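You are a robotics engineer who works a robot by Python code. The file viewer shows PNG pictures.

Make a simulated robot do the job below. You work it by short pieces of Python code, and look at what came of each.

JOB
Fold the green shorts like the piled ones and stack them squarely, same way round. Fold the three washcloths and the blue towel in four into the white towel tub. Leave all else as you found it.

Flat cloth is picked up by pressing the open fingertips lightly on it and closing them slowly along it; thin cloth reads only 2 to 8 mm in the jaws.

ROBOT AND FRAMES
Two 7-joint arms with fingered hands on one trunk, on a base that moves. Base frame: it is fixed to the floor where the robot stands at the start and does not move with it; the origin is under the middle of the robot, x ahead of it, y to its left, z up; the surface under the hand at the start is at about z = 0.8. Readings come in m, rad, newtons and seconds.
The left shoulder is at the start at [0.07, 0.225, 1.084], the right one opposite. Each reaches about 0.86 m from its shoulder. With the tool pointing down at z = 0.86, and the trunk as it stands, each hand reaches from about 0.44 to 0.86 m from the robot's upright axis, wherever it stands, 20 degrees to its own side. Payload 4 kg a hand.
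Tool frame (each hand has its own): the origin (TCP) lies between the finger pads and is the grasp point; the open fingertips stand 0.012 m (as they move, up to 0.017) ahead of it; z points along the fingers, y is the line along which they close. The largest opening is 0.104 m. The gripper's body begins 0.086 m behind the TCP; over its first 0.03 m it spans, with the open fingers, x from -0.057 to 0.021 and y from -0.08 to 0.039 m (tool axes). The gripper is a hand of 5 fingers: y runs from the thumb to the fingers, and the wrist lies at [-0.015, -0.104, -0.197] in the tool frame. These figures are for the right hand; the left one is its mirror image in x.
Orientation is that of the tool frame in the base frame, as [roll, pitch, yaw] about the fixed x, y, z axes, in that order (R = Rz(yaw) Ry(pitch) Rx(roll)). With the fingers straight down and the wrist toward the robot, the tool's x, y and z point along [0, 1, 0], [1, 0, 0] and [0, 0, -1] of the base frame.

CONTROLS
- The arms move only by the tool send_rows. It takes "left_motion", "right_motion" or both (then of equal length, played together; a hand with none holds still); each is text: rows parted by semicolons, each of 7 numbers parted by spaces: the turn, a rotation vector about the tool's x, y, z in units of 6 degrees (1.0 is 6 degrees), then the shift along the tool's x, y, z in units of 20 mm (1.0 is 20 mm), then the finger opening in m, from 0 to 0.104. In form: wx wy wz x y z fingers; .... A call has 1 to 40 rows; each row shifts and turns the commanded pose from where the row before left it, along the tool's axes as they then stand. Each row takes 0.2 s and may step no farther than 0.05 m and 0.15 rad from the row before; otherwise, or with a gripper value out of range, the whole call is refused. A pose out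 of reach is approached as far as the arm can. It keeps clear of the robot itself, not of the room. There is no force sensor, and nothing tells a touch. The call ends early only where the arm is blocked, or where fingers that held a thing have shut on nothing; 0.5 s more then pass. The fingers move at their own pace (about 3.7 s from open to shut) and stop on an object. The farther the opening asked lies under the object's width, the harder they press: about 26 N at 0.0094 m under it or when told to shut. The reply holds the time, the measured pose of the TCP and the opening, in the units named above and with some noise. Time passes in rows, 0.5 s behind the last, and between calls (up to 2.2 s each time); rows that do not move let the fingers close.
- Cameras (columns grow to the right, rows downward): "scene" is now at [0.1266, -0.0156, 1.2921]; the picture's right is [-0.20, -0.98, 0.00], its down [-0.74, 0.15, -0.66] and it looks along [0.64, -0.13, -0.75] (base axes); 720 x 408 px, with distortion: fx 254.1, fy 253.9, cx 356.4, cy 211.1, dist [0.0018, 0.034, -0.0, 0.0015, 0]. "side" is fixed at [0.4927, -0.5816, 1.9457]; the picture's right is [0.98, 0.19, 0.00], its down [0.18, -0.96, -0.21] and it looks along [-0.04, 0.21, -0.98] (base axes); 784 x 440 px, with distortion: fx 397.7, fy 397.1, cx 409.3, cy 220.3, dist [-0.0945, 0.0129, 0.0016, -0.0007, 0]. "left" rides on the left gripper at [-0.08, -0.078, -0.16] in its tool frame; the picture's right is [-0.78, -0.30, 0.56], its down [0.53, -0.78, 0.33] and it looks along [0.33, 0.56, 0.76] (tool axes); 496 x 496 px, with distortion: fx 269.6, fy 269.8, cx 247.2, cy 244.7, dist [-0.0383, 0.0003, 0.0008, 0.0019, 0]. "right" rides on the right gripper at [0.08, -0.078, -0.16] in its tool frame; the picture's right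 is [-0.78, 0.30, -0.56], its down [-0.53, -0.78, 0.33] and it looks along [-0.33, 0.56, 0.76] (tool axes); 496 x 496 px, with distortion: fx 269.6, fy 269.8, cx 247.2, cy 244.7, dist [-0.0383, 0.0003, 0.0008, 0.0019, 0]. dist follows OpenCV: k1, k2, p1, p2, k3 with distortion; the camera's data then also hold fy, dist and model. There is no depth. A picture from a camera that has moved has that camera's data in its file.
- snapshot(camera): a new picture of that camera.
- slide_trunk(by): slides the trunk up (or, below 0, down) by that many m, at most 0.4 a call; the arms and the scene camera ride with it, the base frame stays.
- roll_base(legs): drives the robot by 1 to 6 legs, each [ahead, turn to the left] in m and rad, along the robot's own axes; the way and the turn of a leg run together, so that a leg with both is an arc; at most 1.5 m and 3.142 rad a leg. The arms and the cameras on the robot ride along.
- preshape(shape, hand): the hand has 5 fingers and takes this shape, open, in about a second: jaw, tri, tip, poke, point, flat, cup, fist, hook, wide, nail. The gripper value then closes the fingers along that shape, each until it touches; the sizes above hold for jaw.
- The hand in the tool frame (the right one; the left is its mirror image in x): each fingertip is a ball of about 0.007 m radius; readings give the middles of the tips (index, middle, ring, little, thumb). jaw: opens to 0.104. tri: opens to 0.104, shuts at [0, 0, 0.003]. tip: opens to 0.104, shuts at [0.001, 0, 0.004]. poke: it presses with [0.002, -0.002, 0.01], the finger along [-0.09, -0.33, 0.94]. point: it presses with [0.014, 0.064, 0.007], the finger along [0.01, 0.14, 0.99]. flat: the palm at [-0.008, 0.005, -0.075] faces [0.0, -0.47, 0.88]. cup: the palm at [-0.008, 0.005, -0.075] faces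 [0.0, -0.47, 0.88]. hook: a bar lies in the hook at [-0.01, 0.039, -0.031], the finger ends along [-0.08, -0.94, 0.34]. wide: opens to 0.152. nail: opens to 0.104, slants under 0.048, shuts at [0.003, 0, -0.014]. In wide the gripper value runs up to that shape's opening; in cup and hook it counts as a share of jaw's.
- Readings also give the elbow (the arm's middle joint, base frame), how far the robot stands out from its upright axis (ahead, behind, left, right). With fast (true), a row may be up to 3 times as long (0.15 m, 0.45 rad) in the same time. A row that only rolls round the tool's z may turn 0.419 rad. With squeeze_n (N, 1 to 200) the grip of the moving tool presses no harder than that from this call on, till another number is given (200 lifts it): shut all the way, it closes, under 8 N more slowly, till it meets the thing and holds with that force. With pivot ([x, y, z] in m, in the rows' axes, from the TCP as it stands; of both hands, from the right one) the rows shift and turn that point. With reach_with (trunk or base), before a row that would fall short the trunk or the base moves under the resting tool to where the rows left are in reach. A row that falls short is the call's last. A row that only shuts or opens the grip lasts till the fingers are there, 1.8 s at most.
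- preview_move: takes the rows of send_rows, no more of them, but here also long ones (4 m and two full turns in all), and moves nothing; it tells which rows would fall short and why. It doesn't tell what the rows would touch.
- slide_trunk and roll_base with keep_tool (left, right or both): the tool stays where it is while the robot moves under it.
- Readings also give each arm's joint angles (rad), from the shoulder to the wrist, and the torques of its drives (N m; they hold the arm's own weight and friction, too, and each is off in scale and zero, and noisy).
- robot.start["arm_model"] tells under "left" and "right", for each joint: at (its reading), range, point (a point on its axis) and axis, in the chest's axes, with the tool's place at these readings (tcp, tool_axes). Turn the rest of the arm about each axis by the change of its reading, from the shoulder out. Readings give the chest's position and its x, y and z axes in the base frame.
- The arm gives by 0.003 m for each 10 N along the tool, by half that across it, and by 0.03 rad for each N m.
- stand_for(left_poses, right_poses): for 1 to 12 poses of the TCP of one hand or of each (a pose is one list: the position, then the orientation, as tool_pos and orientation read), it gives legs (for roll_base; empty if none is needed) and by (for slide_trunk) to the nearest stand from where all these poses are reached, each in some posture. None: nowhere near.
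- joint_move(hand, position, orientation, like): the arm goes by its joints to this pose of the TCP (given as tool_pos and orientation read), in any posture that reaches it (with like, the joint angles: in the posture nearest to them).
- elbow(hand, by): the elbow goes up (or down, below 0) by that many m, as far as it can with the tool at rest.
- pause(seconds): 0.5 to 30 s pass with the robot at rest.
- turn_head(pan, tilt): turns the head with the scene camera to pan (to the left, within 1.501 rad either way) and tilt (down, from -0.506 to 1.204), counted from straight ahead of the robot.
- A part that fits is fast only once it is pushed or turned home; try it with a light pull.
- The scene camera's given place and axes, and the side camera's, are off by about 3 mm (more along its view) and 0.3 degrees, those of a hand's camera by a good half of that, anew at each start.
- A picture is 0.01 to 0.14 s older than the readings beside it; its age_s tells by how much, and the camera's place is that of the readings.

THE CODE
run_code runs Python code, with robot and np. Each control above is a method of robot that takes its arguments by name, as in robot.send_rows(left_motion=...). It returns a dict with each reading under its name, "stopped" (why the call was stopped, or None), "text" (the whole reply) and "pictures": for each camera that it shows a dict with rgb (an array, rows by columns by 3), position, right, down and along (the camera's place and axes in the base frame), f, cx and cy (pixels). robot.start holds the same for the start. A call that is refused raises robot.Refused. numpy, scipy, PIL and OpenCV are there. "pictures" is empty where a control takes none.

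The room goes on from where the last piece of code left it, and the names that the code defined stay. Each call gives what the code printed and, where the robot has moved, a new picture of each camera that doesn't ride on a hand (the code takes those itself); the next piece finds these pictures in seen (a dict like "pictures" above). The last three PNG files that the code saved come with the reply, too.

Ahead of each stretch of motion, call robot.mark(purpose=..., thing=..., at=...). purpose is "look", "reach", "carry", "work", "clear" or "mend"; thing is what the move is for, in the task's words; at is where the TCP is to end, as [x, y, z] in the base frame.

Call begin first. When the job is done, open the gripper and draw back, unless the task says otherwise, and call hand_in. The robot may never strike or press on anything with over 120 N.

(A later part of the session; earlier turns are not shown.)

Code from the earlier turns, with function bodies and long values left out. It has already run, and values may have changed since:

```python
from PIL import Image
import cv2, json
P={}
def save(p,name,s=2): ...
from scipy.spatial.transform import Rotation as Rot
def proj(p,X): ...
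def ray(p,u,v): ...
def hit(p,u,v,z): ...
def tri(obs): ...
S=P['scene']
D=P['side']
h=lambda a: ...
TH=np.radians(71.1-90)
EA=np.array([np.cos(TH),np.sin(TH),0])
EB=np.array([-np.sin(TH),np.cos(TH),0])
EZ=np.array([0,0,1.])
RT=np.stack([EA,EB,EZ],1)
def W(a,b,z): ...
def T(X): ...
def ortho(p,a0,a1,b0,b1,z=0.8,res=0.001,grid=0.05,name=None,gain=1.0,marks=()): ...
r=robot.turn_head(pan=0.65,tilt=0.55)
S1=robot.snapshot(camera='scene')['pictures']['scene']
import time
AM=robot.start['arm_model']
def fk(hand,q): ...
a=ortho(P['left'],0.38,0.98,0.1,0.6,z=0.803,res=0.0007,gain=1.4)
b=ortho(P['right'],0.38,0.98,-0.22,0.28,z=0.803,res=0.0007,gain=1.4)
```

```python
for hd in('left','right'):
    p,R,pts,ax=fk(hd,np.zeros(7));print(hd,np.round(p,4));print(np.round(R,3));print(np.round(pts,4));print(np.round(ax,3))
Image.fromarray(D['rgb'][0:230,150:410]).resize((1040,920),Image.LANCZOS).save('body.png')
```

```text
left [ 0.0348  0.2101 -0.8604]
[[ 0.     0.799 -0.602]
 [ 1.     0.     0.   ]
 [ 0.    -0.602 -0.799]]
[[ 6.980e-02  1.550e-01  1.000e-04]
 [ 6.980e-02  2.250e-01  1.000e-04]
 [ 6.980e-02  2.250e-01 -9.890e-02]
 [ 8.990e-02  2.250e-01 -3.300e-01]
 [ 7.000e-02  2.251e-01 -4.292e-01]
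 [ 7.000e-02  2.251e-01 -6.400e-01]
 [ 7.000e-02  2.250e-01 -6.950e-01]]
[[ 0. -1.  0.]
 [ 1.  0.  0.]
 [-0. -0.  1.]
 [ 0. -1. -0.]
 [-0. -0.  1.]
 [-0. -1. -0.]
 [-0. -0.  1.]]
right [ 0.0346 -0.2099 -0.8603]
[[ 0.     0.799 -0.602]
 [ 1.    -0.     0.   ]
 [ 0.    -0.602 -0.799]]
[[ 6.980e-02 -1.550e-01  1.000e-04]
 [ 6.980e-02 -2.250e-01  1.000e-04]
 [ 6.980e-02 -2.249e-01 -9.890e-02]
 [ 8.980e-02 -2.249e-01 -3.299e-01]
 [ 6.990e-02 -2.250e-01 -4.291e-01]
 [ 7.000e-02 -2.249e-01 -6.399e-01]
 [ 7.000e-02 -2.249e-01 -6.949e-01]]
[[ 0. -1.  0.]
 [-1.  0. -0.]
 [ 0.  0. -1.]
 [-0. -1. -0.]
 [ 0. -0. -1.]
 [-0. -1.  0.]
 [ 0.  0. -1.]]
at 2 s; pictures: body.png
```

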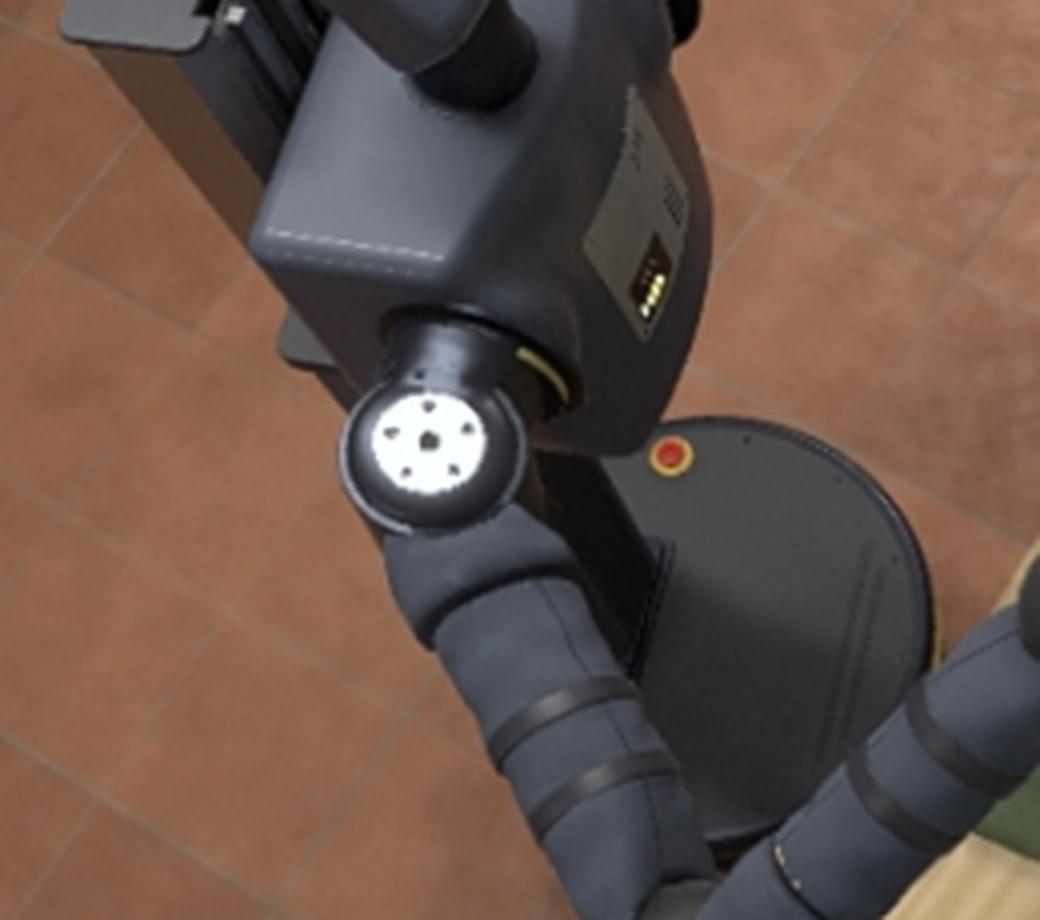

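```python
RNG=np.array(AM['left']['range'])
R0T=np.array([[0,0.799,-0.602],[1,0,0],[0,-0.602,-0.799]]);R0T=Rot.from_matrix(R0T).as_matrix()
SG={'left':1,'right':-1}
def Ry(t): c,s=np.cos(t),np.sin(t);return np.array([[c,0,s],[0,1,0],[-s,0,c]])
def Rz(t): c,s=np.cos(t),np.sin(t);return np.array([[c,-s,0],[s,c,0],[0,0,1]])
def Rx(t): c,s=np.cos(t),np.sin(t);return np.array([[1,0,0],[0,c,-s],[0,s,c]])
_q4=np.linspace(0.13,2.513,300);_e=np.array([0.02,0,-0.33]);_f=np.array([-0.02,0,-0.31])
_d=np.array([np.linalg.norm(_e+Ry(-t)@_f) for t in _q4])
PH=np.radians(np.arange(-20,150,6))
def ik(hand,p,R,branch,ph=PH):
    # p,R in chest frame; ph swivel from elbow-down toward outside
    s=SG[hand];Sh=np.array([0.07,0.225*s,0]);w=p+R@np.array([0.015*s,-0.104,-0.197])
    v=w-Sh;d=np.linalg.norm(v)
    if d>_d[0] or d<_d[-1]: return None
    q4=np.interp(d,_d[::-1],_q4[::-1]);n=v/d
    w0=_e+Ry(-q4)@_f;n0=w0/np.linalg.norm(w0);y0=np.array([0,1.,0]);u0=np.cross(y0,n0) # elbow side (-x)
    dn=-EZ+n*n[2];dn/=np.linalg.norm(dn);out=np.cross(n,dn)*s
    u=np.cos(ph)[:,None]*dn+np.sin(ph)[:,None]*out;y=np.cross(n,u)
    Ru=np.stack([np.broadcast_to(n,u.shape),y,u],2)@np.stack([n0,y0,u0],1).T
    q2=np.arcsin(np.clip(-Ru[:,1,2],-1,1));q1=np.arctan2(Ru[:,0,2],Ru[:,2,2]);q3=np.arctan2(Ru[:,1,0],Ru[:,1,1])
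    Rw=np.transpose(Ru@Ry(-q4),(0,2,1))@(R@R0T.T)
    b=np.arccos(np.clip(Rw[:,2,2],-1,1))*(-branch);sg=np.sign(b)
    q5=np.arctan2(Rw[:,1,2]*sg,Rw[:,0,2]*sg);q7=np.arctan2(Rw[:,2,1]*sg,-Rw[:,2,0]*sg)
    q=np.stack([-q1,s*q2,s*q3,np.full(len(ph),q4),s*q5,-b,s*q7],1)
    el=Sh+Ru@_e
    mg=np.minimum(q-RNG[:,0],RNG[:,1]-q).min(1)
    return dict(q=q,el=el,w=w,Sh=Sh,mg=mg,d=d)
for hd,br in(('left',-1),('right',1)):
    p,R,pts,ax=fk(hd,AM[hd]['at']);k=ik(hd,p,R,br);i=np.argmin(np.linalg.norm(k['el']-pts[3],axis=1));print(np.degrees(PH[i]),k['q'][i].round(2),AM[hd]['at'])
def ori(yaw,tilt=0,roll=0):
    # table frame; yaw: direction of tool y from +a toward +b (deg); tilt: fingers swing toward tool +y; roll: fingers swing toward left of y
    R=np.array([[0,1,0],[1,0,0],[0,0,-1.]])
    return Rz(np.radians(yaw))@Ry(-np.radians(tilt))@Rx(np.radians(roll))@R
def segd(a0,a1,b0,b1):
    t=np.linspace(0,1,7)[:,None]
    A=a0[...,None,:]*(1-t)+a1[...,None,:]*t;B=b0[...,None,:]*(1-t)+b1[...,None,:]*t
    return np.linalg.norm(A[...,:,None,:]-B[...,None,:,:],axis=-1).min((-1,-2))
def spheres(hand,k,p,R):
    n=len(k['el']);t=np.linspace(0,1,5)[:,None]
    up=k['Sh']*(1-t)+k['el'][:,None]*t;fo=k['el'][:,None]*(1-t[1:])+k['w']*t[1:]
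    s=SG[hand]
    hp=np.array([[0.015*s,-0.06,-0.14],[0.015*s,-0.01,-0.09],[0.012*s,0.01,-0.03],[-0.08*s,-0.078,-0.16]])@R.T+p
    C=np.concatenate([up,fo,np.broadcast_to(hp,(n,4,3))],1)
    return C,np.array([.06,.055,.055,.055,.055,.05,.045,.045,.05,.04,.045,.04,.03])
def chestd(C,r):
    c=np.array([0.035,0,-0.1]);hh=np.array([0.125,0.16,0.22])
    return (np.linalg.norm(np.maximum(np.abs(C[:,2:]-c)-hh,0),axis=-1)-r[2:]).min(1)
def tochest(st,p,R):
    ra,rb,hd,cz=st;Q=Rz(-np.radians(hd));return Q@(np.array(p)-[ra,rb,cz]),Q@R
BR={'left':-1,'right':-1}
def armscore(st,hand,p,R,br=None):
    p,R=tochest(st,p,R);k=ik(hand,p,R,br or BR[hand])
    if k is None: return None
    C,r=spheres(hand,k,p,R)
    sc=np.minimum(np.minimum(k['mg']*0.2,chestd(C,r)),(0.64-k['d'])*2)
    sc=np.minimum(sc,k['el'][:,2]+st[3]-0.06-0.86)
    return sc,C,r,k
def pairscore(st,L,Rr,det=False,brs=(None,None)):
    a=armscore(st,'left',*L,brs[0]);b=armscore(st,'right',*Rr,brs[1])
    if a is None or b is None: return -1
    ia=np.argsort(-a[0])[:14];ib=np.argsort(-b[0])[:14]
    dd=(np.linalg.norm(a[1][ia][:,None,:,None]-b[1][ib][None,:,None,:],axis=-1)-a[2][:,None]-b[2][None,:]).min((-1,-2))
    sc=np.minimum(np.minimum(a[0][ia][:,None],b[0][ib][None,:]),dd)
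    i,j=np.unravel_index(sc.argmax(),sc.shape)
    if det: return sc.max().round(3),dd[i,j].round(3),np.degrees(PH[ia[i]]).round(),a[3]['q'][ia[i]].round(2),np.degrees(PH[ib[j]]).round(),b[3]['q'][ib[j]].round(2)
    return sc.max()
from scipy.optimize import differential_evolution as DE
def arc(p0,p1,t,hk=0.85):
    p0=np.array(p0,float);p1=np.array(p1,float);c=(1-np.cos(np.pi*t))/2
    p=p0*(1-c)+p1*c;p[2]+=np.sin(np.pi*t)*np.linalg.norm(p1-p0)/2*hk;return p
hem=([0.46,0.445,0.81],[0.46,-0.145,0.82]);wai=([0.885,0.33,0.81],[0.885,-0.03,0.825])
def f(x,swap,det=False):
    st=x[:4];o=[]
    for t in(0,.3,.6,1):
        A=(arc(*hem,t),ori(x[4]+(x[5]-x[4])*t));B=(arc(*wai,t),ori(x[6]+(x[7]-x[6])*t))
        o.append(pairscore(st,*((B,A) if swap else (A,B)),det))
    return o if det else -min(o)+0.00005*(abs(x[4]-x[5])+abs(x[6]-x[7]))
t0=time.time()
for swap in(0,1):
    bd=[(0,0.21),(-0.2,0.5),(-50,0) if swap else (0,50),(1.1,1.42)]+[(-60,90)]*4
    r=DE(f,bd,args=(swap,),maxiter=25,popsize=8,seed=1,polish=False);print(swap,r.x.round(2),r.fun,time.time()-t0)
    for o in f(r.x,swap,True):print(o)
```

```text
58.00000000000001 [ 1.19  0.61 -0.85  1.76  0.8  -1.68  0.8 ] [1.16204, 0.58905, -0.80547, 1.76453, 0.77248, -1.70309, 0.7772]
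64.0 [ 1.39  0.92 -0.88  1.81 -2.03  1.66 -2.44] [1.39173, 0.91944, -0.8875, 1.81218, -2.0258, 1.65405, -2.43508]
0 [  0.14  -0.06  45.05   1.12 -57.84 -54.25  28.97  40.34] 0.0042720740485696655 6.478946924209595
(np.float64(0.008), np.float64(0.259), np.float64(94.0), array([ 1.42,  0.55, -1.65,  1.14,  2.17, -1.18, -1.39]), np.float64(-20.0), array([ 1.22, -0.04,  0.35,  0.38, -0.48, -0.95,  0.23]))
(np.float64(0.101), np.float64(0.238), np.float64(88.0), array([ 1.71,  0.58, -1.49,  1.58,  2.14, -1.26, -0.79]), np.float64(88.0), array([ 1.58,  0.62, -1.53,  1.02,  1.15, -1.1 ,  0.71]))
(np.float64(0.051), np.float64(0.157), np.float64(94.0), array([ 1.83,  0.16, -1.38,  1.89,  1.88, -1.05,  0.02]), np.float64(88.0), array([ 1.67,  1.11, -1.58,  1.48,  1.26, -1.11,  0.6 ]))
(np.float64(-0.004), np.float64(0.052), np.float64(82.0), array([ 1.29, -0.41, -1.76,  1.73,  0.99, -0.96,  0.54]), np.float64(100.0), array([ 1.4 ,  1.41, -1.67,  1.57,  1.3 , -0.69,  0.39]))
1 [  0.15   0.31 -37.68   1.17  76.39  73.42 -18.57 -10.69] 0.0092496567861123 13.168396711349487
(np.float64(-0.009), np.float64(0.108), np.float64(100.0), array([ 1.15,  1.23, -1.53,  1.57,  0.84, -0.78,  1.03]), np.float64(88.0), array([ 1.27, -0.44, -1.92,  1.55,  1.22, -0.72,  0.12]))
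(np.float64(0.003), np.float64(0.086), np.float64(94.0), array([ 1.55,  1.12, -1.66,  1.62,  1.01, -1.09,  1.04]), np.float64(52.0), array([ 1.12, -0.21, -1.15,  1.9 ,  1.29, -1.53, -0.04]))
(np.float64(0.102), np.float64(0.233), np.float64(88.0), array([ 1.53,  0.66, -1.53,  1.26,  0.96, -1.26,  1.11]), np.float64(88.0), array([ 1.69,  0.58, -1.46,  1.89,  2.12, -1.2 , -0.69]))
(np.float64(-0.001), np.float64(0.262), np.float64(-20.0), array([ 1.24, -0.15,  0.31,  0.21, -0.76, -0.91,  0.73]), np.float64(94.0), array([ 1.31,  0.71, -1.64,  1.34,  2.1 , -1.19, -1.51]))
at 2 s; pictures: none, as the robot has not moved
```

```python
hem=([0.472,0.440,0.81],[0.472,-0.142,0.82]);wai=([0.878,0.325,0.81],[0.878,-0.028,0.825])
def poses(x,t):
    A=(arc(*hem,t),Rx(np.radians(x[8]*t))@ori(x[4]+(x[5]-x[4])*t));B=(arc(*wai,t),ori(x[6]+(x[7]-x[6])*t,0,x[9]*(1-t)))
    return A,B
def f(x,swap,det=False):
    st=x[:4];o=[]
    for t in(0,.3,.6,.8,1):
        A,B=poses(x,t)
        o.append(pairscore(st,*((B,A) if swap else (A,B)),det,(-1,1)))
    return o if det else -min(o)+0.00005*(abs(x[4]-x[5])+abs(x[6]-x[7]))+0.0002*(abs(x[8])+abs(x[9]))
t0=time.time()
for swap in(0,1):
    bd=[(0,0.21),(-0.3,0.6),(-70,0) if swap else (0,70),(1.1,1.42)]+([(-30,100)]*2+[(-90,60)]*2 if swap else [(-100,30)]*2+[(-30,100)]*2)+[(-30,30),(-25,25)]
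    r=DE(f,bd,args=(swap,),maxiter=60,popsize=8,seed=1,polish=False);print(swap,r.x.round(2),r.fun,time.time()-t0)
    for o in f(r.x,swap,True):print(*o)
```

```text
0 [ 1.700e-01 -2.000e-02  3.131e+01  1.100e+00 -6.847e+01 -9.981e+01
  2.112e+01  1.857e+01 -2.830e+01  1.697e+01] -0.010702737863204486 25.5758273601532
0.049 0.274 94.0 [ 1.39  0.98 -1.61  1.57  2.11 -1.16 -1.33] 70.0 [ 1.29  0.16 -1.25  0.69 -2.21  0.86 -2.27]
0.087 0.24 76.0 [ 1.5   0.87 -1.2   1.77  2.26 -1.45 -0.93] 88.0 [ 1.59  0.44 -1.53  1.11 -1.98  1.07 -2.12]
0.083 0.165 94.0 [ 1.81  0.43 -1.48  1.98  2.4  -0.86 -0.68] 88.0 [ 1.66  0.87 -1.54  1.52 -1.96  1.18 -2.17]
0.04 0.081 100.0 [ 1.72  0.04 -1.68  1.91  2.26 -0.48 -0.72] 88.0 [ 1.53  1.09 -1.51  1.67 -2.04  1.13 -2.23]
0.021 0.149 94.0 [ 1.38 -0.13 -1.9   1.68  2.4  -0.37 -1.27] 100.0 [ 1.58  1.12 -1.82  1.68 -2.16  0.92 -2.1 ]
1 [  0.16   0.29 -27.81   1.1   67.85  79.13 -30.28 -34.31   0.62  -0.98] -0.0043622003568106055 52.73093628883362
0.005 0.061 100.0 [ 1.51  1.08 -1.78  1.54  1.19 -0.73  0.62] 94.0 [ 1.47 -0.35 -1.81  1.73 -2.05  0.82 -2.54]
0.007 0.098 88.0 [ 1.61  0.94 -1.53  1.51  1.26 -1.07  0.59] 52.0 [ 1.24 -0.18 -0.99  1.96 -1.84  1.65 -2.93]
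0.091 0.213 88.0 [ 1.65  0.49 -1.52  1.14  1.24 -1.13  0.64] 106.0 [ 2.19  0.74 -1.85  1.97 -0.67  1.04  2.39]
0.058 0.222 88.0 [ 1.57  0.19 -1.53  0.77  1.21 -1.03  0.57] 94.0 [ 1.83  0.99 -1.73  1.79 -0.84  1.28  2.02]
0.01 0.237 -20.0 [ 1.25 -0.28  0.27  0.41 -0.38 -1.    0.05] 94.0 [ 1.42  0.99 -1.62  1.6  -1.    1.24  1.72]
at 2 s; pictures: none, as the robot has not moved
```

```python
def after(st,d,turn):
    a,b,hd,cz=st;h0=np.radians(hd);t=np.radians(turn)
    L=d if abs(t)<1e-6 else d*np.sin(t/2)/(t/2)
    return (a+L*np.cos(h0+t/2),b+L*np.sin(h0+t/2),hd+turn,cz)
hem=([0.465,0.442,0.81],[0.465,-0.146,0.82]);wai=([0.885,0.325,0.81],[0.885,-0.028,0.825])
def poses(x,t):
    A=(arc(*hem,t),Rx(np.radians(x[8]*t))@ori(x[4]));B=(arc(*wai,t),Rx(np.radians(x[9]*t))@ori(x[5]))
    return A,B
def f(x,det=False):
    st=x[:4];st2=after(st,x[6],x[7]);o=[]
    for s,t in((st,0),(st,.25),(st,.5),(st2,.5),(st2,.75),(st2,1)):
        o.append(pairscore(s,*poses(x,t),det,(-1,1)))
    return o+[st2] if det else -min(min(o),0.045)-0.0004*(x[8]+x[9])+0.02*abs(x[6])+max(0,st2[0]-0.21)
t0=time.time()
bd=[(0,0.21),(-0.3,0.5),(0,85),(1.1,1.42),(-60,45),(0,100),(-0.45,0),(-40,40),(0,25),(0,25)]
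for sd in(1,2):
    r=DE(f,bd,maxiter=50,popsize=8,seed=sd,polish=False);print(r.x.round(2).tolist(),r.fun,time.time()-t0)
    for o in f(r.x,True):print(*o)
```

```text
[0.2, -0.09, 60.11, 1.12, -59.82, 38.8, -0.14, -19.5, 3.53, 23.57] -0.04245594744809441 25.544414281845093
0.06 0.257 94.0 [ 1.42  0.21 -1.67  0.8   2.22 -1.37 -1.63] 94.0 [ 1.38  0.82 -1.6   1.18 -2.16  0.93 -2.18]
0.075 0.241 88.0 [ 1.66  0.34 -1.5   1.3   2.19 -1.41 -1.14] 94.0 [ 1.63  1.08 -1.69  1.5  -2.07  0.99 -2.14]
0.057 0.189 88.0 [ 1.77  0.2  -1.33  1.76  2.1  -1.24 -0.49] 88.0 [ 1.77  1.51 -1.7   1.84 -1.99  0.97 -2.25]
0.045 0.226 88.0 [ 1.8   0.54 -1.46  1.54  2.16 -1.32 -0.72] 100.0 [ 1.68  0.41 -1.76  0.67 -1.5   0.77 -2.76]
0.06 0.197 88.0 [ 1.66  0.21 -1.42  1.86  1.74 -1.1  -0.11] 106.0 [ 1.75  0.87 -1.97  1.22 -1.54  0.51 -2.6 ]
0.035 0.153 88.0 [ 1.4  -0.01 -1.73  1.81  1.27 -0.88  0.13] 100.0 [ 1.34  1.01 -1.67  1.24 -1.59  0.3  -2.75]
0.11050372451847174 -0.1986179490449188 40.61018325060758 1.1184664166387104
[0.21, -0.09, 68.87, 1.1, -41.29, 35.91, -0.22, -14.61, 7.1, 21.35] -0.034306894120234195 49.601043939590454
0.046 0.261 94.0 [ 1.45  0.08 -1.69  0.8   2.21 -1.21 -1.38] 100.0 [ 1.48  1.07 -1.74  1.37 -2.16  0.96 -2.01]
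0.06 0.241 88.0 [ 1.68  0.21 -1.47  1.29  2.09 -1.28 -0.87] 94.0 [ 1.79  1.31 -1.83  1.64 -2.08  1.06 -2.06]
0.043 0.158 88.0 [ 1.79  0.08 -1.28  1.77  1.92 -1.22 -0.18] 70.0 [-0.53  1.33  0.85  1.93 -2.09  1.28 -2.34]
0.033 0.227 82.0 [ 1.75  0.24 -1.34  1.17  1.98 -1.39 -0.69] 52.0 [ 1.45  0.48 -0.85  0.6  -2.31  1.07 -2.76]
0.047 0.187 88.0 [ 1.69  0.09 -1.4   1.7   1.67 -1.14 -0.05] 100.0 [ 1.75  1.05 -1.88  1.25 -1.76  0.67 -2.39]
0.027 0.132 94.0 [ 1.5  -0.1  -1.76  1.76  1.23 -0.88  0.28] 106.0 [ 1.5   1.18 -1.87  1.32 -1.92  0.34 -2.25]
0.10594882703171023 -0.28037583728380067 54.26354993917395 1.1043513897316195
at 2 s; pictures: none, as the robot has not moved
```

```python
from scipy.interpolate import PchipInterpolator as PC
ST={'r':r} if False else {}
def upd(r):
    ST['r']=r;return r
def rd(): return upd(robot.snapshot(camera='scene'))
rr=rd();print(rr.keys())
def cur(hand,r=None):
    r=r or ST['r'];return T(np.array(r[hand+'_tool_pos'])),RT.T@Rot.from_euler('xyz',r[hand+'_orientation']).as_matrix()
def stand(r=None):
    r=r or ST['r'];x,y,hd=r['robot x, y, heading'];c=T(np.array(r['chest position']));return (c[0],c[1],np.degrees(np.arctan2(r['chest axes'][0][1],r['chest axes'][0][0])-TH),c[2])
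def torows(p0,R0,seq):
    out=[];p=np.array(p0);R=R0
    for q,Q,g in seq:
        w=Rot.from_matrix(R.T@Q).as_rotvec()/np.radians(6);s=R.T@(np.array(q)-p)/0.02
        out.append(' '.join('%.4f'%v for v in(*w,*s,g)));p=np.array(q);R=Q
    return '; '.join(out)
def virt(st,p,R):
    # pose as if the robot stood at st, told for the present stand
    pc,Rc=tochest(st,p,R);s=stand();Q=Rz(np.radians(s[2]));return Q@pc+[s[0],s[1],s[3]],Q@Rc
def vprev(st,L=None,Rr=None):
    kw={}
    for hd,seq in(('left',L),('right',Rr)):
        if seq: kw[hd+'_motion']=torows(*cur(hd),[(*virt(st,p,R),0.05) for p,R in seq])
    t=robot.preview_move(**kw)['text'];return [l for l in t.split('\n') if 'fingertips at' not in l]
hem=([0.468,0.440,0.81],[0.468,-0.142,0.82]);wai=([0.88,0.325,0.81],[0.88,-0.028,0.825])
def poses(x,t):
    A=(arc(*hem,t),Rx(np.radians(x[8]*t))@ori(x[4]+(x[5]-x[4])*t));B=(arc(*wai,t),Rx(np.radians(20*t))@ori(x[6]+(x[7]-x[6])*t,0,x[9]*(1-t)))
    return A,B
def f(x,det=False):
    st=x[:4];o=[pairscore(st,*poses(x,t),det,(-1,1)) for t in(0,.35,.7,.85,1)]
    return o if det else -min(o)+0.00005*(abs(x[4]-x[5])+abs(x[6]-x[7]))+0.0002*abs(x[9])
bd=[(0.05,0.21),(-0.25,0.15),(20,70),(1.08,1.25),(-90,0),(-90,0),(0,70),(0,70),(-1,0),(-20,20)]
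r=DE(f,bd,maxiter=90,popsize=8,seed=1,polish=False);print(r.x.round(2).tolist(),r.fun)
for o in f(r.x,True):print(*o)
x=r.x;ps=[poses(x,t) for t in np.linspace(0,1,9)]
print(stand());print(vprev(x[:4],[p[0] for p in ps],[p[1] for p in ps]))
```

```text
dict_keys(['stopped', 'text', 'taken', 'pictures'])
[0.15, 0.07, 20.01, 1.08, -71.36, -72.16, 29.72, 31.05, -0.85, 0.43] -0.003243561522120101
0.005 0.243 100.0 [ 1.64  1.2  -1.89  1.92  2.1  -0.97 -1.13] 70.0 [ 1.4  -0.13 -1.27  0.34 -2.15  0.9  -2.77]
0.081 0.225 70.0 [ 1.52  0.82 -0.99  2.09  2.   -1.43 -0.24] 88.0 [ 1.64  0.39 -1.52  1.06 -1.83  1.01 -2.54]
0.004 0.089 52.0 [ 1.3  -0.25 -0.95  1.9   1.25 -1.69  0.33] 94.0 [ 1.74  0.93 -1.71  1.42 -1.54  0.79 -2.74]
0.005 0.009 70.0 [ 1.38 -0.33 -1.32  1.75  1.18 -1.3   0.41] 88.0 [ 1.47  1.06 -1.48  1.44 -1.54  0.74 -2.91]
0.003 0.041 88.0 [ 1.44 -0.37 -1.7   1.64  1.13 -0.91  0.54] 118.0 [ 1.84  0.99 -2.3   1.39 -0.76  0.3   2.87]
Traceback (most recent call last):
  File "code11", line 37, in <module>
    print(stand());print(vprev(x[:4],[p[0] for p in ps],[p[1] for p in ps]))
          ~~~~~^^
  File "code11", line 11, in stand
    r=r or ST['r'];x,y,hd=r['robot x, y, heading'];c=T(np.array(r['chest position']));return (c[0],c[1],np.degrees(np.arctan2(r['chest axes'][0][1],r['chest axes'][0][0])-TH),c[2])
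                          ~^^^^^^^^^^^^^^^^^^^^^^^
KeyError: 'robot x, y, heading'
at 2 s; pictures: none, as the robot has not moved
```

```python
upd(robot.start);print(stand())
res=[]
import itertools
for ra,rb,hd,cz in itertools.product((0.14,0.17,0.2),(-0.15,-0.1,-0.05,0,0.05),(30,40,50,60),(1.09,1.16)):
    for yl in(-70,-45):
        x=[ra,rb,hd,cz,yl,yl,35,35,0,0]
        res.append((f(x),x))
res.sort(key=lambda t:t[0])
for s,x in res[:10]:
    ps=[poses(x,t) for t in np.linspace(0,1,9)]
    print(round(s,3),x,[round(float(o[0]),3) for o in f(x,True)]);print('   ',vprev(x[:4],[p[0] for p in ps],[p[1] for p in ps]))
```

```text
(np.float64(0.00022160881358532404), np.float64(-2.9825052243124625e-05), np.float64(18.90000000000001), np.float64(1.0837))
0.015 [0.14, 0.05, 30, 1.16, -70, -70, 35, 35, 0, 0] [0.022, 0.103, -0.007, 0.002, -0.015]
    ["left hand would fall short: row 8, 9 (row 8: the arm would meet the robot's body; short by 0.027 m and 0.0 rad; no clear posture reaches the last pose from here; it does with the tool turned by [-0.524, 0.087, 0.0] rad about the base axes; with reach_with the robot looks for a place from which the rows are in reach)", 'right hand would fall short: row 8, 9 (row 8: joint 7 at its end (1 is at the shoulder); short by 0.009 m and 0.017 rad; another posture of the arm reaches the last pose; with reach_with the robot looks for a place from which the rows are in reach)']
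0.016 [0.14, 0, 40, 1.16, -70, -70, 35, 35, 0, 0] [0.04, 0.098, -0.001, 0.0, -0.016]
    ["left hand would fall short: row 8, 9 (row 8: the arm would meet the robot's body; short by 0.031 m and 0.0 rad; no clear posture reaches the last pose from here; it does with the tool turned by [-0.489, 0.175, 0.0] rad about the base axes; with reach_with the robot looks for a place from which the rows are in reach)", 'right hand would fall short: row 9 (row 9: joint 7 at its end (1 is at the shoulder); short by 0.015 m and 0.017 rad; another posture of the arm reaches the last pose; with reach_with the robot looks for a place from which the rows are in reach)']
0.016 [0.14, -0.05, 50, 1.09, -70, -70, 35, 35, 0, 0] [0.071, 0.071, 0.012, -0.013, -0.016]
    ["left hand would fall short: row 8, 9 (row 8: the arm would meet the robot's body; short by 0.045 m and 0.0 rad; no clear posture reaches the last pose from here; it does with the tool turned by [-0.454, 0.262, 0.0] rad about the base axes; with reach_with the robot looks for a place from which the rows are in reach)"]
0.016 [0.14, -0.05, 50, 1.16, -70, -70, 35, 35, 0, 0] [0.051, 0.075, 0.012, -0.008, -0.016]
    ["left hand would fall short: row 8, 9 (row 8: the arm would meet the robot's body; short by 0.039 m and 0.0 rad; no clear posture reaches the last pose from here; it does with the tool turned by [-0.506, -0.14, 0.0] rad about the base axes; with reach_with the robot looks for a place from which the rows are in reach)"]
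0.017 [0.14, -0.1, 60, 1.16, -45, -45, 35, 35, 0, 0] [0.003, 0.061, -0.016, -0.01, -0.017]
    ["left hand would fall short: row 8, 9 (row 8: the arm would meet the robot's body; short by 0.049 m and 0.0 rad; no clear posture reaches the last pose from here; it does with the tool turned by [-0.506, 0.14, 0.0] rad about the base axes; with reach_with the robot looks for a place from which the rows are in reach)"]
0.017 [0.14, -0.1, 50, 1.09, -45, -45, 35, 35, 0, 0] [0.01, 0.087, 0.008, -0.017, -0.004]
    ['every row is in reach']
0.019 [0.14, -0.1, 50, 1.09, -70, -70, 35, 35, 0, 0] [0.01, 0.073, 0.028, -0.017, -0.019]
    ['every row is in reach']
0.02 [0.14, 0.05, 30, 1.09, -70, -70, 35, 35, 0, 0] [0.049, 0.096, -0.007, -0.02, -0.014]
    ["left hand would fall short: row 8, 9 (row 8: the arm would meet the robot's body; short by 0.031 m and 0.0 rad; no clear posture reaches the last pose from here; it does with the tool turned by [-0.262, 0.052, 0.0] rad about the base axes; with reach_with the robot looks for a place from which the rows are in reach)", 'right hand would fall short: row 9 (row 9: joint 7 at its end (1 is at the shoulder); short by 0.053 m and 0.035 rad; another posture of the arm reaches the last pose; with reach_with the robot looks for a place from which the rows are in reach)']
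0.021 [0.14, 0.05, 30, 1.16, -45, -45, 35, 35, 0, 0] [0.022, 0.069, -0.018, -0.009, -0.021]
    ["left hand would fall short: row 8, 9 (row 8: the arm would meet the robot's body; short by 0.055 m and 0.0 rad; no clear posture reaches the last pose from here; it does with the tool turned by [-0.454, 0.262, 0.0] rad about the base axes; with reach_with the robot looks for a place from which the rows are in reach)", 'right hand would fall short: row 8, 9 (row 8: joint 7 at its end (1 is at the shoulder); short by 0.009 m and 0.017 rad; another posture of the arm reaches the last pose; with reach_with the robot looks for a place from which the rows are in reach)']
0.021 [0.14, 0, 40, 1.09, -70, -70, 35, 35, 0, 0] [0.067, 0.094, -0.001, -0.021, -0.015]
    ["left hand would fall short: row 8, 9 (row 8: the arm would meet the robot's body; short by 0.034 m and 0.0 rad; no clear posture reaches the last pose from here; it does with the tool turned by [-0.489, 0.175, 0.0] rad about the base axes; with reach_with the robot looks for a place from which the rows are in reach)"]
at 2 s; pictures: scene, side
```

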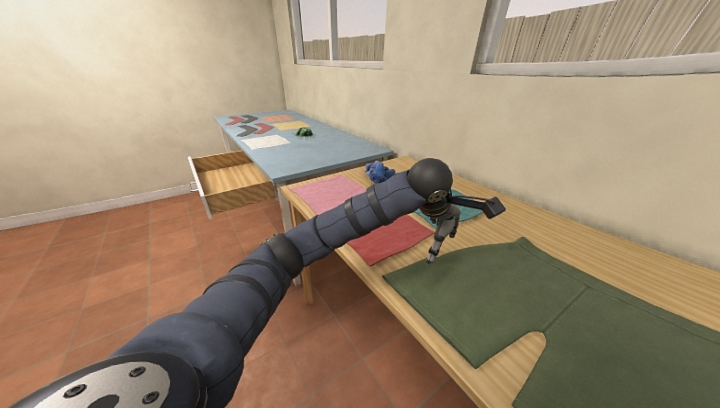

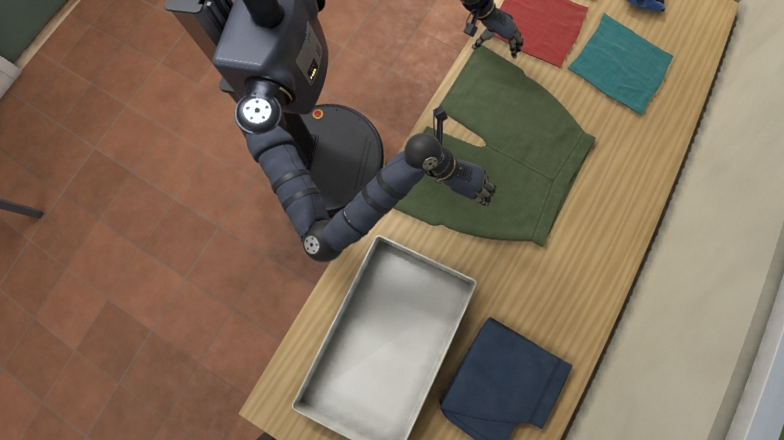

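```python
t0=time.time()
for hd in(40,50,60):
  for ra in(0.12,0.15,0.18):
    line=[]
    for rb in(-0.2,-0.16,-0.12,-0.08):
        x=[ra,rb,hd,1.084,-50,-50,40,40,0,0]
        ps=[poses(x,t) for t in np.linspace(0,1,7)]
        o=vprev(x[:4],[p[0] for p in ps],[p[1] for p in ps])
        line.append('OK %.3f'%-f(x) if o[0].startswith('every') else '/'.join(l[0]+l.split('short: ')[1].split(' (')[0].replace('row ','').replace(' ','')+' '+l.split('short by ')[1][:5] if 'short by' in l else l[:60] for l in o))
    print(hd,ra,line)
print(time.time()-t0)
```

```text
40 0.12 ['r1,2,3,4 0.139', 'r1,2,3 0.105', 'r1,2,3 0.071', 'r1,2 0.039']
40 0.15 ['r1,2,3 0.118', 'r1,2,3 0.082', 'r1,2 0.047', 'r1 0.012']
40 0.18 ['r1,2,3 0.098', 'r1,2 0.061', 'r1,2 0.023', 'OK -0.030']
50 0.12 ['l1,2 0.024/r1,2,3 0.091', 'l1 0.006/r1,2 0.058', 'r1,2 0.025', 'l7 0.086']
50 0.15 ['l1,2 0.013/r1,2,3 0.069', 'r1,2 0.034', 'OK -1.000', 'l7 0.048']
50 0.18 ['l1 0.003/r1,2 0.048', 'r1 0.011', 'OK -0.030', 'l7 0.04 ']
60 0.12 ['l1,2,3 0.055/r1,2 0.049', 'l1,2,7 0.036/r1 0.015', 'l1,2,6,7 0.016', 'l6,7 0.069/r7 0.027']
60 0.15 ['l1,2,3 0.041/r1,2 0.025', 'l1,2 0.021', 'l7 0.086', 'l6,7 0.035']
60 0.18 ['l1,2 0.028', 'l1 0.008', 'l7 0.032', 'l6,7 0.012']
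13.451504230499268
at 2 s; pictures: scene, side
```

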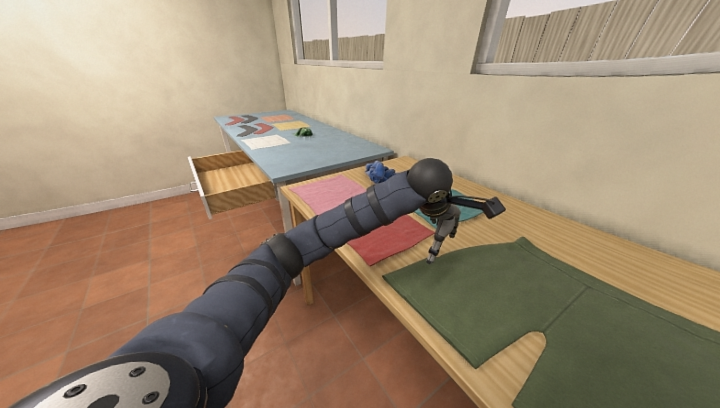

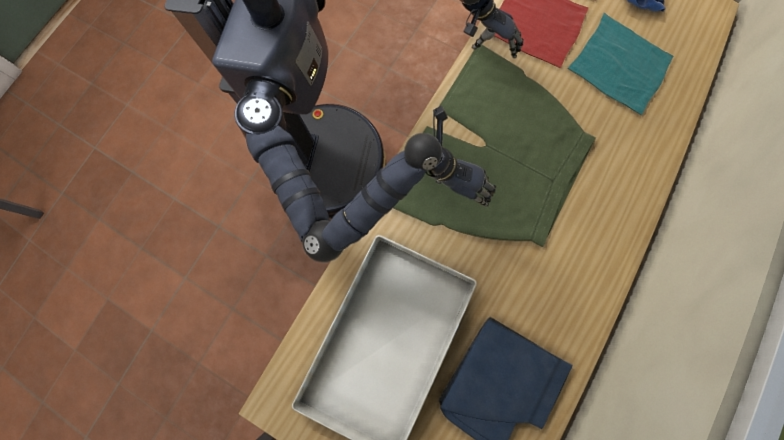

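```python
for uv in[(312,112),(327,55),(290,113),(258,64),(213,62)]:
    d=ray(D,*uv);print(uv,[np.round(D['position']+d*(y-D['position'][1])/d[1],3).tolist() for y in(-0.16,-0.12,-0.08,0.0)])
def short(o): return 'OK' if o[0].startswith('every') else '/'.join(l[0]+l.split('short: ')[1][:70] for l in o)
hem=([0.462,0.441,0.81],[0.462,-0.146,0.82]);wai=([0.885,0.325,0.81],[0.885,-0.028,0.825])
for stA,d in(((0.17,0.0,45,1.13),-0.12),((0.17,-0.03,50,1.13),-0.12),((0.17,-0.03,50,1.13),-0.16),((0.17,-0.05,55,1.13),-0.16),((0.17,-0.05,55,1.13),-0.2)):
    stB=after(stA,d,0)
    x=[*stA,-50,-50,40,40,0,0]
    A=[poses(x,t) for t in(0,.2,.4,.58)];B=[poses(x,t) for t in(.58,.7,.8,.9,1)]
    print(stA,np.round(stB,3),[round(float(pairscore(stA,*p,False,(-1,1))),3) for p in A],[round(float(pairscore(stB,*p,False,(-1,1))),3) for p in B])
    print('  ',short(vprev(stA,*zip(*A))),'|',short(vprev(stB,*zip(*B))))
```

```text
(312, 112) [[0.163, -0.16, 1.038], [0.132, -0.12, 0.952], [0.101, -0.08, 0.865], [0.038, 0.0, 0.693]]
(327, 55) [[0.255, -0.16, 1.297], [0.233, -0.12, 1.236], [0.21, -0.08, 1.174], [0.165, 0.0, 1.051]]
(290, 113) [[0.097, -0.16, 1.01], [0.06, -0.12, 0.922], [0.022, -0.08, 0.833], [-0.053, 0.0, 0.655]]
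(258, 64) [[0.092, -0.16, 1.229], [0.054, -0.12, 1.16], [0.016, -0.08, 1.092], [-0.06, 0.0, 0.956]]
(213, 62) [[-0.019, -0.16, 1.211], [-0.067, -0.12, 1.142], [-0.116, -0.08, 1.072], [-0.213, 0.0, 0.933]]
(0.17, 0.0, 45, 1.13) [ 0.085 -0.085 45.     1.13 ] [0.102, 0.116, 0.092, -0.004] [0.041, 0.025, 0.009, 0.006, -0.001]
   OK | lrow 5 (row 5: the arm would meet the robot's body; short by 0.04 m and/rrow 4, 5 (row 4: joint 7 at its end (1 is at the shoulder); short by 0
(0.17, -0.03, 50, 1.13) [ 0.093 -0.122 50.     1.13 ] [0.098, 0.103, 0.085, 0.013] [0.049, 0.03, 0.008, 0.003, 0.002]
   OK | rrow 5 (row 5: joint 7 at its end (1 is at the shoulder); short by 0.02
(0.17, -0.03, 50, 1.13) [ 0.067 -0.153 50.     1.13 ] [0.098, 0.103, 0.085, 0.013] [0.036, 0.028, 0.017, 0.007, 0.005]
   OK | rrow 5 (row 5: joint 7 at its end (1 is at the shoulder); short by 0.03
(0.17, -0.05, 55, 1.13) [ 0.078 -0.181 55.     1.13 ] [0.08, 0.088, 0.075, 0.022] [0.042, 0.029, 0.018, 0.01, 0.005]
   OK | OK
(0.17, -0.05, 55, 1.13) [ 0.055 -0.214 55.     1.13 ] [0.08, 0.088, 0.075, 0.022] [0.027, 0.028, 0.019, 0.012, 0.007]
   OK | rrow 5 (row 5: joint 7 at its end (1 is at the shoulder); short by 0.01
at 2 s; pictures: scene, side
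```

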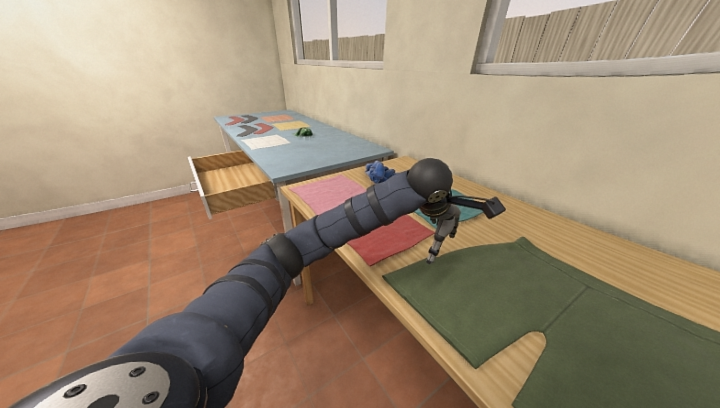

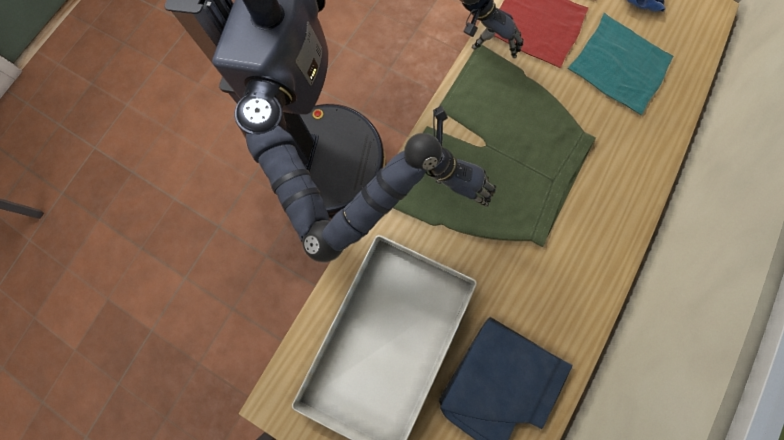

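```python
def brief(r):
    upd(r);s=stand(r)
    print('t',r['t'],'stopped',r['stopped'],'stand',np.round(s,3).tolist())
    for hd in('left','right'):
        p,R=cur(hd,r);print(' ',hd,p.round(4).tolist(),'y',R[:,1].round(2).tolist(),'z',R[:,2].round(2).tolist(),'g',r[hd+'_opening'],'el',T(r[hd+'_elbow']).round(2).tolist());print('     q',r[hd+'_joint angles'],'tq',r[hd+'_joint torques'])
    return r
def mark(pu,th,p): robot.mark(purpose=pu,thing=th,at=[float(v) for v in W(*p)])
def wrap(d): return (d+180)%360-180
def legs_to(a,b,hd,rev=False):
    s=stand();dv=np.array([a-s[0],b-s[1]]);L=np.linalg.norm(dv);dr=np.degrees(np.arctan2(dv[1],dv[0]))
    if rev: dr=wrap(dr+180);L=-L
    return [[0,float(np.radians(wrap(dr-s[2])))],[float(L),0],[0,float(np.radians(wrap(hd-dr)))]]
mark('reach','green shorts',(0.462,0.441,0.81))
brief(robot.slide_trunk(by=0.05))
lg=legs_to(0.17,-0.05,55);print(lg)
brief(robot.roll_base(legs=lg))
brief(robot.turn_head(pan=-0.5,tilt=0.85))
```

```text
t 2.8 stopped None stand [0.001, 0.0, 18.9, 1.133]
  left [0.5178, 0.3617, 0.9963] y [0.95, 0.32, -0.0] z [-0.0, -0.0, -1.0] g 0.1036 el [0.19, 0.48, 1.03]
     q [1.164, 0.592, -0.808, 1.765, 0.775, -1.703, 0.778] tq [16.15, 1.24, 6.91, 2.79, -0.74, 0.49, 0.04]
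  right [0.6318, -0.075, 1.0726] y [0.95, 0.32, -0.0] z [-0.0, -0.0, -1.0] g 0.1036 el [0.42, -0.36, 1.11]
     q [1.398, 0.92, -0.894, 1.812, -2.023, 1.653, -2.433] tq [22.81, 2.07, 5.04, -0.16, -0.3, -0.31, -0.1]
[[0, -0.6174187907320838], [0.17665313353032847, 0], [0, 1.2474826507020367]]
t 9.1 stopped None stand [0.169, -0.05, 55.762, 1.133]
  left [0.3661, 0.5487, 0.997] y [0.56, 0.83, -0.0] z [-0.0, -0.0, -1.0] g 0.1036 el [0.03, 0.45, 1.03]
     q [1.164, 0.59, -0.806, 1.765, 0.775, -1.703, 0.778] tq [16.27, 0.89, 6.38, 3.12, -0.88, 0.53, 0.14]
  right [0.7193, 0.2683, 1.073] y [0.56, 0.83, -0.0] z [-0.0, -0.0, -1.0] g 0.1036 el [0.72, -0.09, 1.11]
     q [1.398, 0.92, -0.894, 1.81, -2.023, 1.653, -2.435] tq [21.11, 3.18, 5.11, 0.24, -0.26, -0.45, -0.12]
t 10.9 stopped None stand [0.168, -0.05, 55.717, 1.133]
  left [0.366, 0.549, 0.9969] y [0.57, 0.82, -0.0] z [-0.0, -0.0, -1.0] g 0.1036 el [0.03, 0.45, 1.03]
     q [1.164, 0.59, -0.806, 1.765, 0.775, -1.705, 0.778] tq [16.09, 1.5, 7.03, 2.98, -0.93, 0.66, 0.07]
  right [0.7192, 0.2682, 1.073] y [0.56, 0.83, -0.0] z [-0.0, -0.0, -1.0] g 0.1036 el [0.72, -0.09, 1.11]
     q [1.398, 0.92, -0.894, 1.81, -2.023, 1.651, -2.435] tq [21.85, 2.33, 4.84, 0.0, -0.34, -0.41, -0.12]
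at 11 s; pictures: scene, side
```

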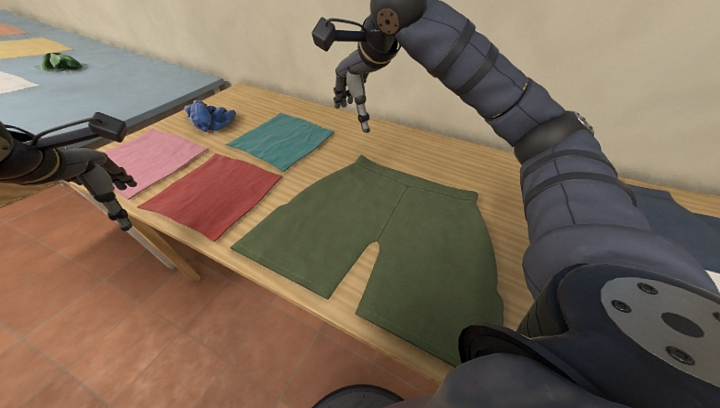

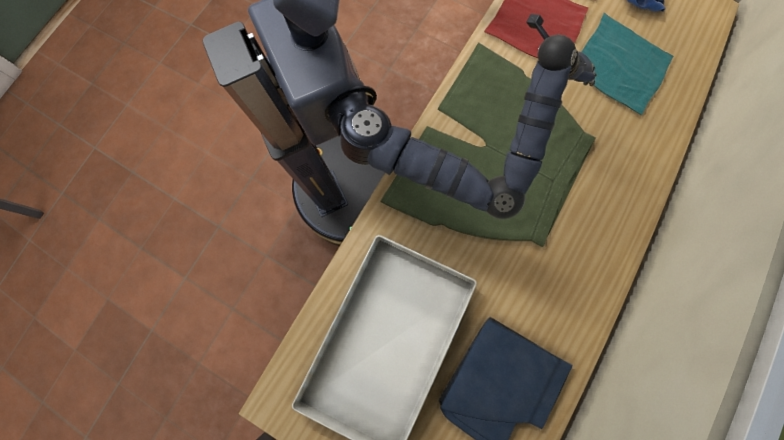

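```python
def snap(c): return robot.snapshot(camera=c)['pictures'][c]
S2=snap('scene');R2=snap('right');L2=snap('left')
ortho(S2,0.35,1.25,-0.25,1.25,z=0.803,res=0.001,name='o1.png');
a=ortho(R2,0.7,1.05,0.1,0.6,z=0.803,res=0.0007,gain=1.4);b=ortho(L2,0.35,0.7,0.2,0.7,z=0.803,res=0.0007,gain=1.4)
Image.fromarray(np.hstack([b,a])).save('o3.png')
print(tri([(S2,360,154.5),(D,h(1191),h(273)),(S,h(592),h(248))]))
```

```text
Traceback (most recent call last):
  File "code16", line 6, in <module>
    Image.fromarray(np.hstack([b,a])).save('o3.png')
                    ~~~~~~~~~^^^^^^^
ValueError: all the input array dimensions except for the concatenation axis must match exactly, but along dimension 0, the array at index 0 has size 500 and the array at index 1 has size 501
at 11 s; pictures: o1.png
```

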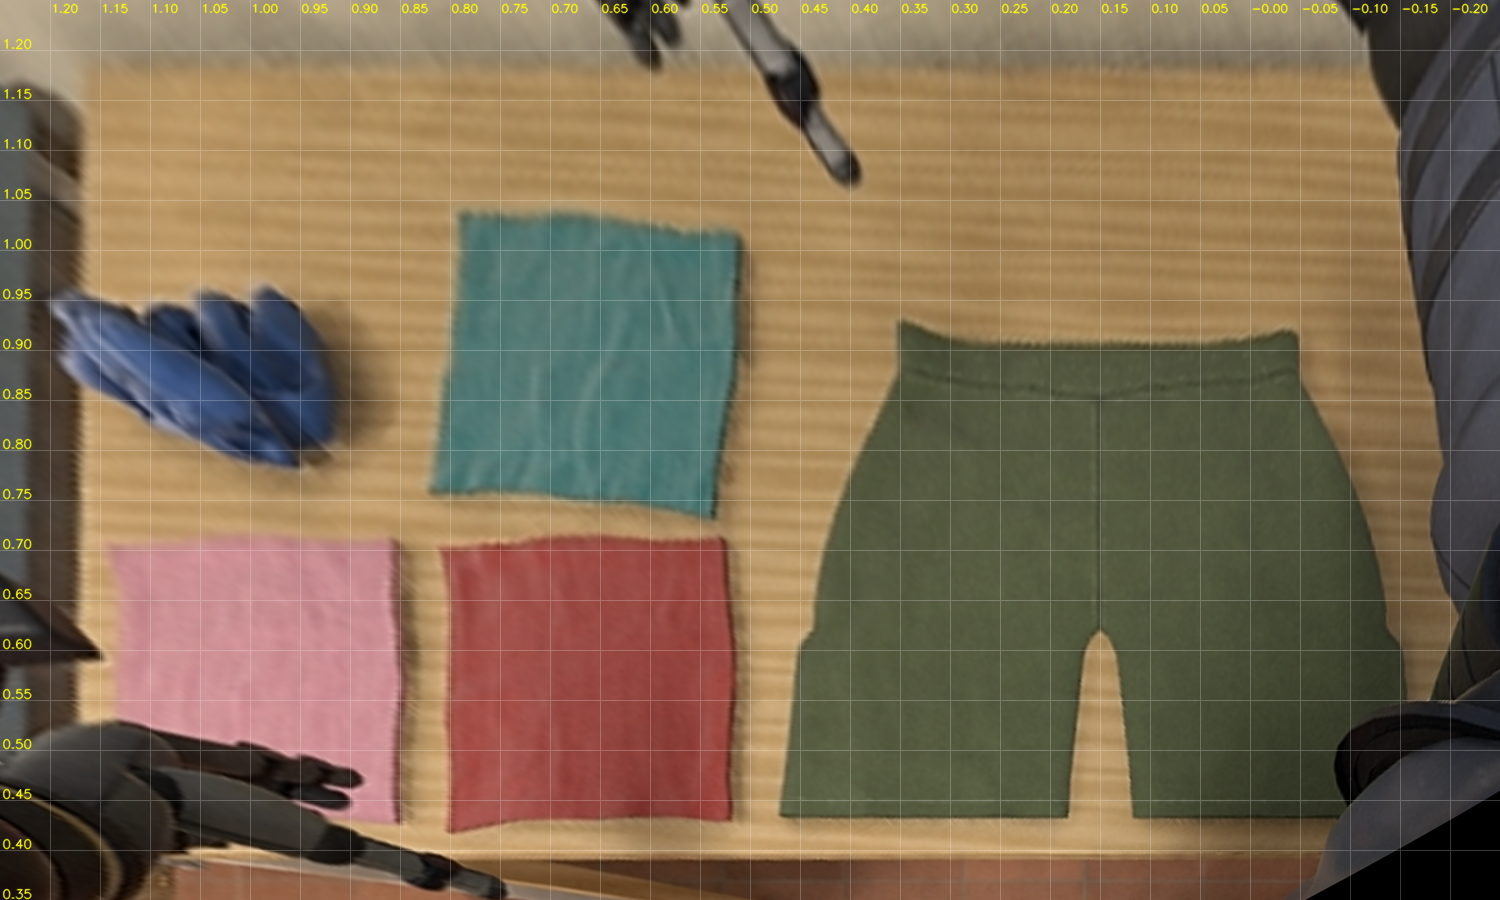

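```python
from scipy.spatial.transform import Slerp
CMD={}
def hs(ims):
    H=max(i.shape[0] for i in ims);return np.hstack([np.pad(i,((0,H-i.shape[0]),(0,4),(0,0))) for i in ims])
def startpose(hd):
    p,R=cur(hd);return p,R,ST.get('g'+hd,ST['r'][hd+'_opening'])
def plan(L=None,R=None,v=0.04,w=0.13,ramp=2.0,n=None,start=None):
    H={k:wp for k,wp in(('left',L),('right',R)) if wp}
    H={k:[(start or {}).get(k) or startpose(k)]+[(np.array(p,float),Q,g) for p,Q,g in wp] for k,wp in H.items()}
    m=len(next(iter(H.values())));cost=np.zeros(m)
    for i in range(1,m):
        cost[i]=max(max(np.linalg.norm(wp[i][0]-wp[i-1][0])/v,Rot.from_matrix(wp[i-1][1].T@wp[i][1]).magnitude()/w,0.3) for wp in H.values())
    s=np.cumsum(cost);N=n or int(np.ceil(s[-1]+ramp))
    while True:
        k=np.arange(N)+0.5;vel=np.minimum(1,np.minimum(k,N-k)/max(ramp,1e-6));u=np.cumsum(vel)/vel.sum()*s[-1];u[-1]=s[-1]
        out={};ok=True
        for hd,wp in H.items():
            Pp=PC(s,np.array([x[0] for x in wp]))(u);Rr=Slerp(s,Rot.from_matrix([x[1] for x in wp]))(u).as_matrix()
            gi=np.clip(np.searchsorted(s,u-1e-9),1,m-1)
            out[hd]=[(Pp[j],Rr[j],wp[gi[j]][2]) for j in range(N)]
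            PP=np.vstack([wp[0][0],Pp]);RR=[wp[0][1]]+list(Rr)
            if np.linalg.norm(np.diff(PP,axis=0),axis=1).max()>0.0495 or max(Rot.from_matrix(RR[j].T@RR[j+1]).magnitude() for j in range(N))>0.148: ok=False
        if ok: return out,{k:wp[0] for k,wp in H.items()}
        N+=1
def pv(pl):
    out,st0=pl;N=len(next(iter(out.values())));idx=sorted(set(np.linspace(0,N-1,min(N,40)).round().astype(int)))
    t=robot.preview_move(**{k+'_motion':torows(st0[k][0],st0[k][1],[v[i] for i in idx]) for k,v in out.items()})['text']
    return N,[l for l in t.split('\n') if 'fingertips at' not in l]
def run(pl,check=True,**kw):
    out,st0=pl;N=len(next(iter(out.values())))
    if check:
        n,o=pv(pl)
        if not o[0].startswith('every'): print('NOT RUN',n,o);raise RuntimeError('preview')
    nch=int(np.ceil(N/40));sz=int(np.ceil(N/nch))
    for i in range(0,N,sz):
        a={k+'_motion':torows(*(st0[k][:2] if i==0 else v[i-1][:2]),v[i:i+sz]) for k,v in out.items()}
        r=robot.send_rows(**a,**kw);upd(r)
        for k,v in out.items(): CMD[k]=v[min(i+sz,N)-1];ST['g'+k]=CMD[k][2]
        if r['stopped']: break
    brief(r)
    for k in out: print('   err',k,((cur(k)[0]-CMD[k][0])*1000).round(1).tolist(),'mm',round(np.degrees(Rot.from_matrix(cur(k)[1].T@CMD[k][1]).magnitude()),2),'deg')
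    return r
def go(L=None,R=None,v=0.04,w=0.13,ramp=2.0,n=None,start=None,check=True,**kw): return run(plan(L,R,v,w,ramp,n,start),check,**kw)
def eul(R): return Rot.from_matrix(RT@R).as_euler('xyz').tolist()
pR=np.array([0.86,0.305,0.96]);oR=ori(45)
k=ik('right',*tochest(stand(),pR,oR),-1,np.radians([65]));print(k['q'].round(2))
mark('reach','green shorts',(0.878,0.321,0.82))
try:
    brief(robot.joint_move(hand='right',position=W(*pR).tolist(),orientation=eul(oR),like=k['q'][0].tolist()))
except robot.Refused as ex: print(ex)
```

```text
[[ 1.24  0.84 -0.94  1.33  0.92 -1.33  0.55]]
t 16.1 stopped None stand [0.168, -0.05, 55.713, 1.132]
  left [0.3661, 0.549, 0.997] y [0.57, 0.82, -0.0] z [0.0, -0.0, -1.0] g 0.1036 el [0.03, 0.45, 1.03]
     q [1.168, 0.588, -0.806, 1.765, 0.775, -1.707, 0.778] tq [15.25, 1.51, 6.56, 2.72, -0.75, 0.64, 0.11]
  right [0.8603, 0.3047, 0.9606] y [0.71, 0.71, -0.0] z [-0.0, 0.0, -1.0] g 0.1036 el [0.71, -0.06, 1.06]
     q [1.229, 0.829, -0.909, 1.333, 0.904, -1.34, 0.546] tq [24.82, 4.38, 5.35, 2.49, -0.24, 0.87, -0.07]
at 16 s; pictures: scene, side
```

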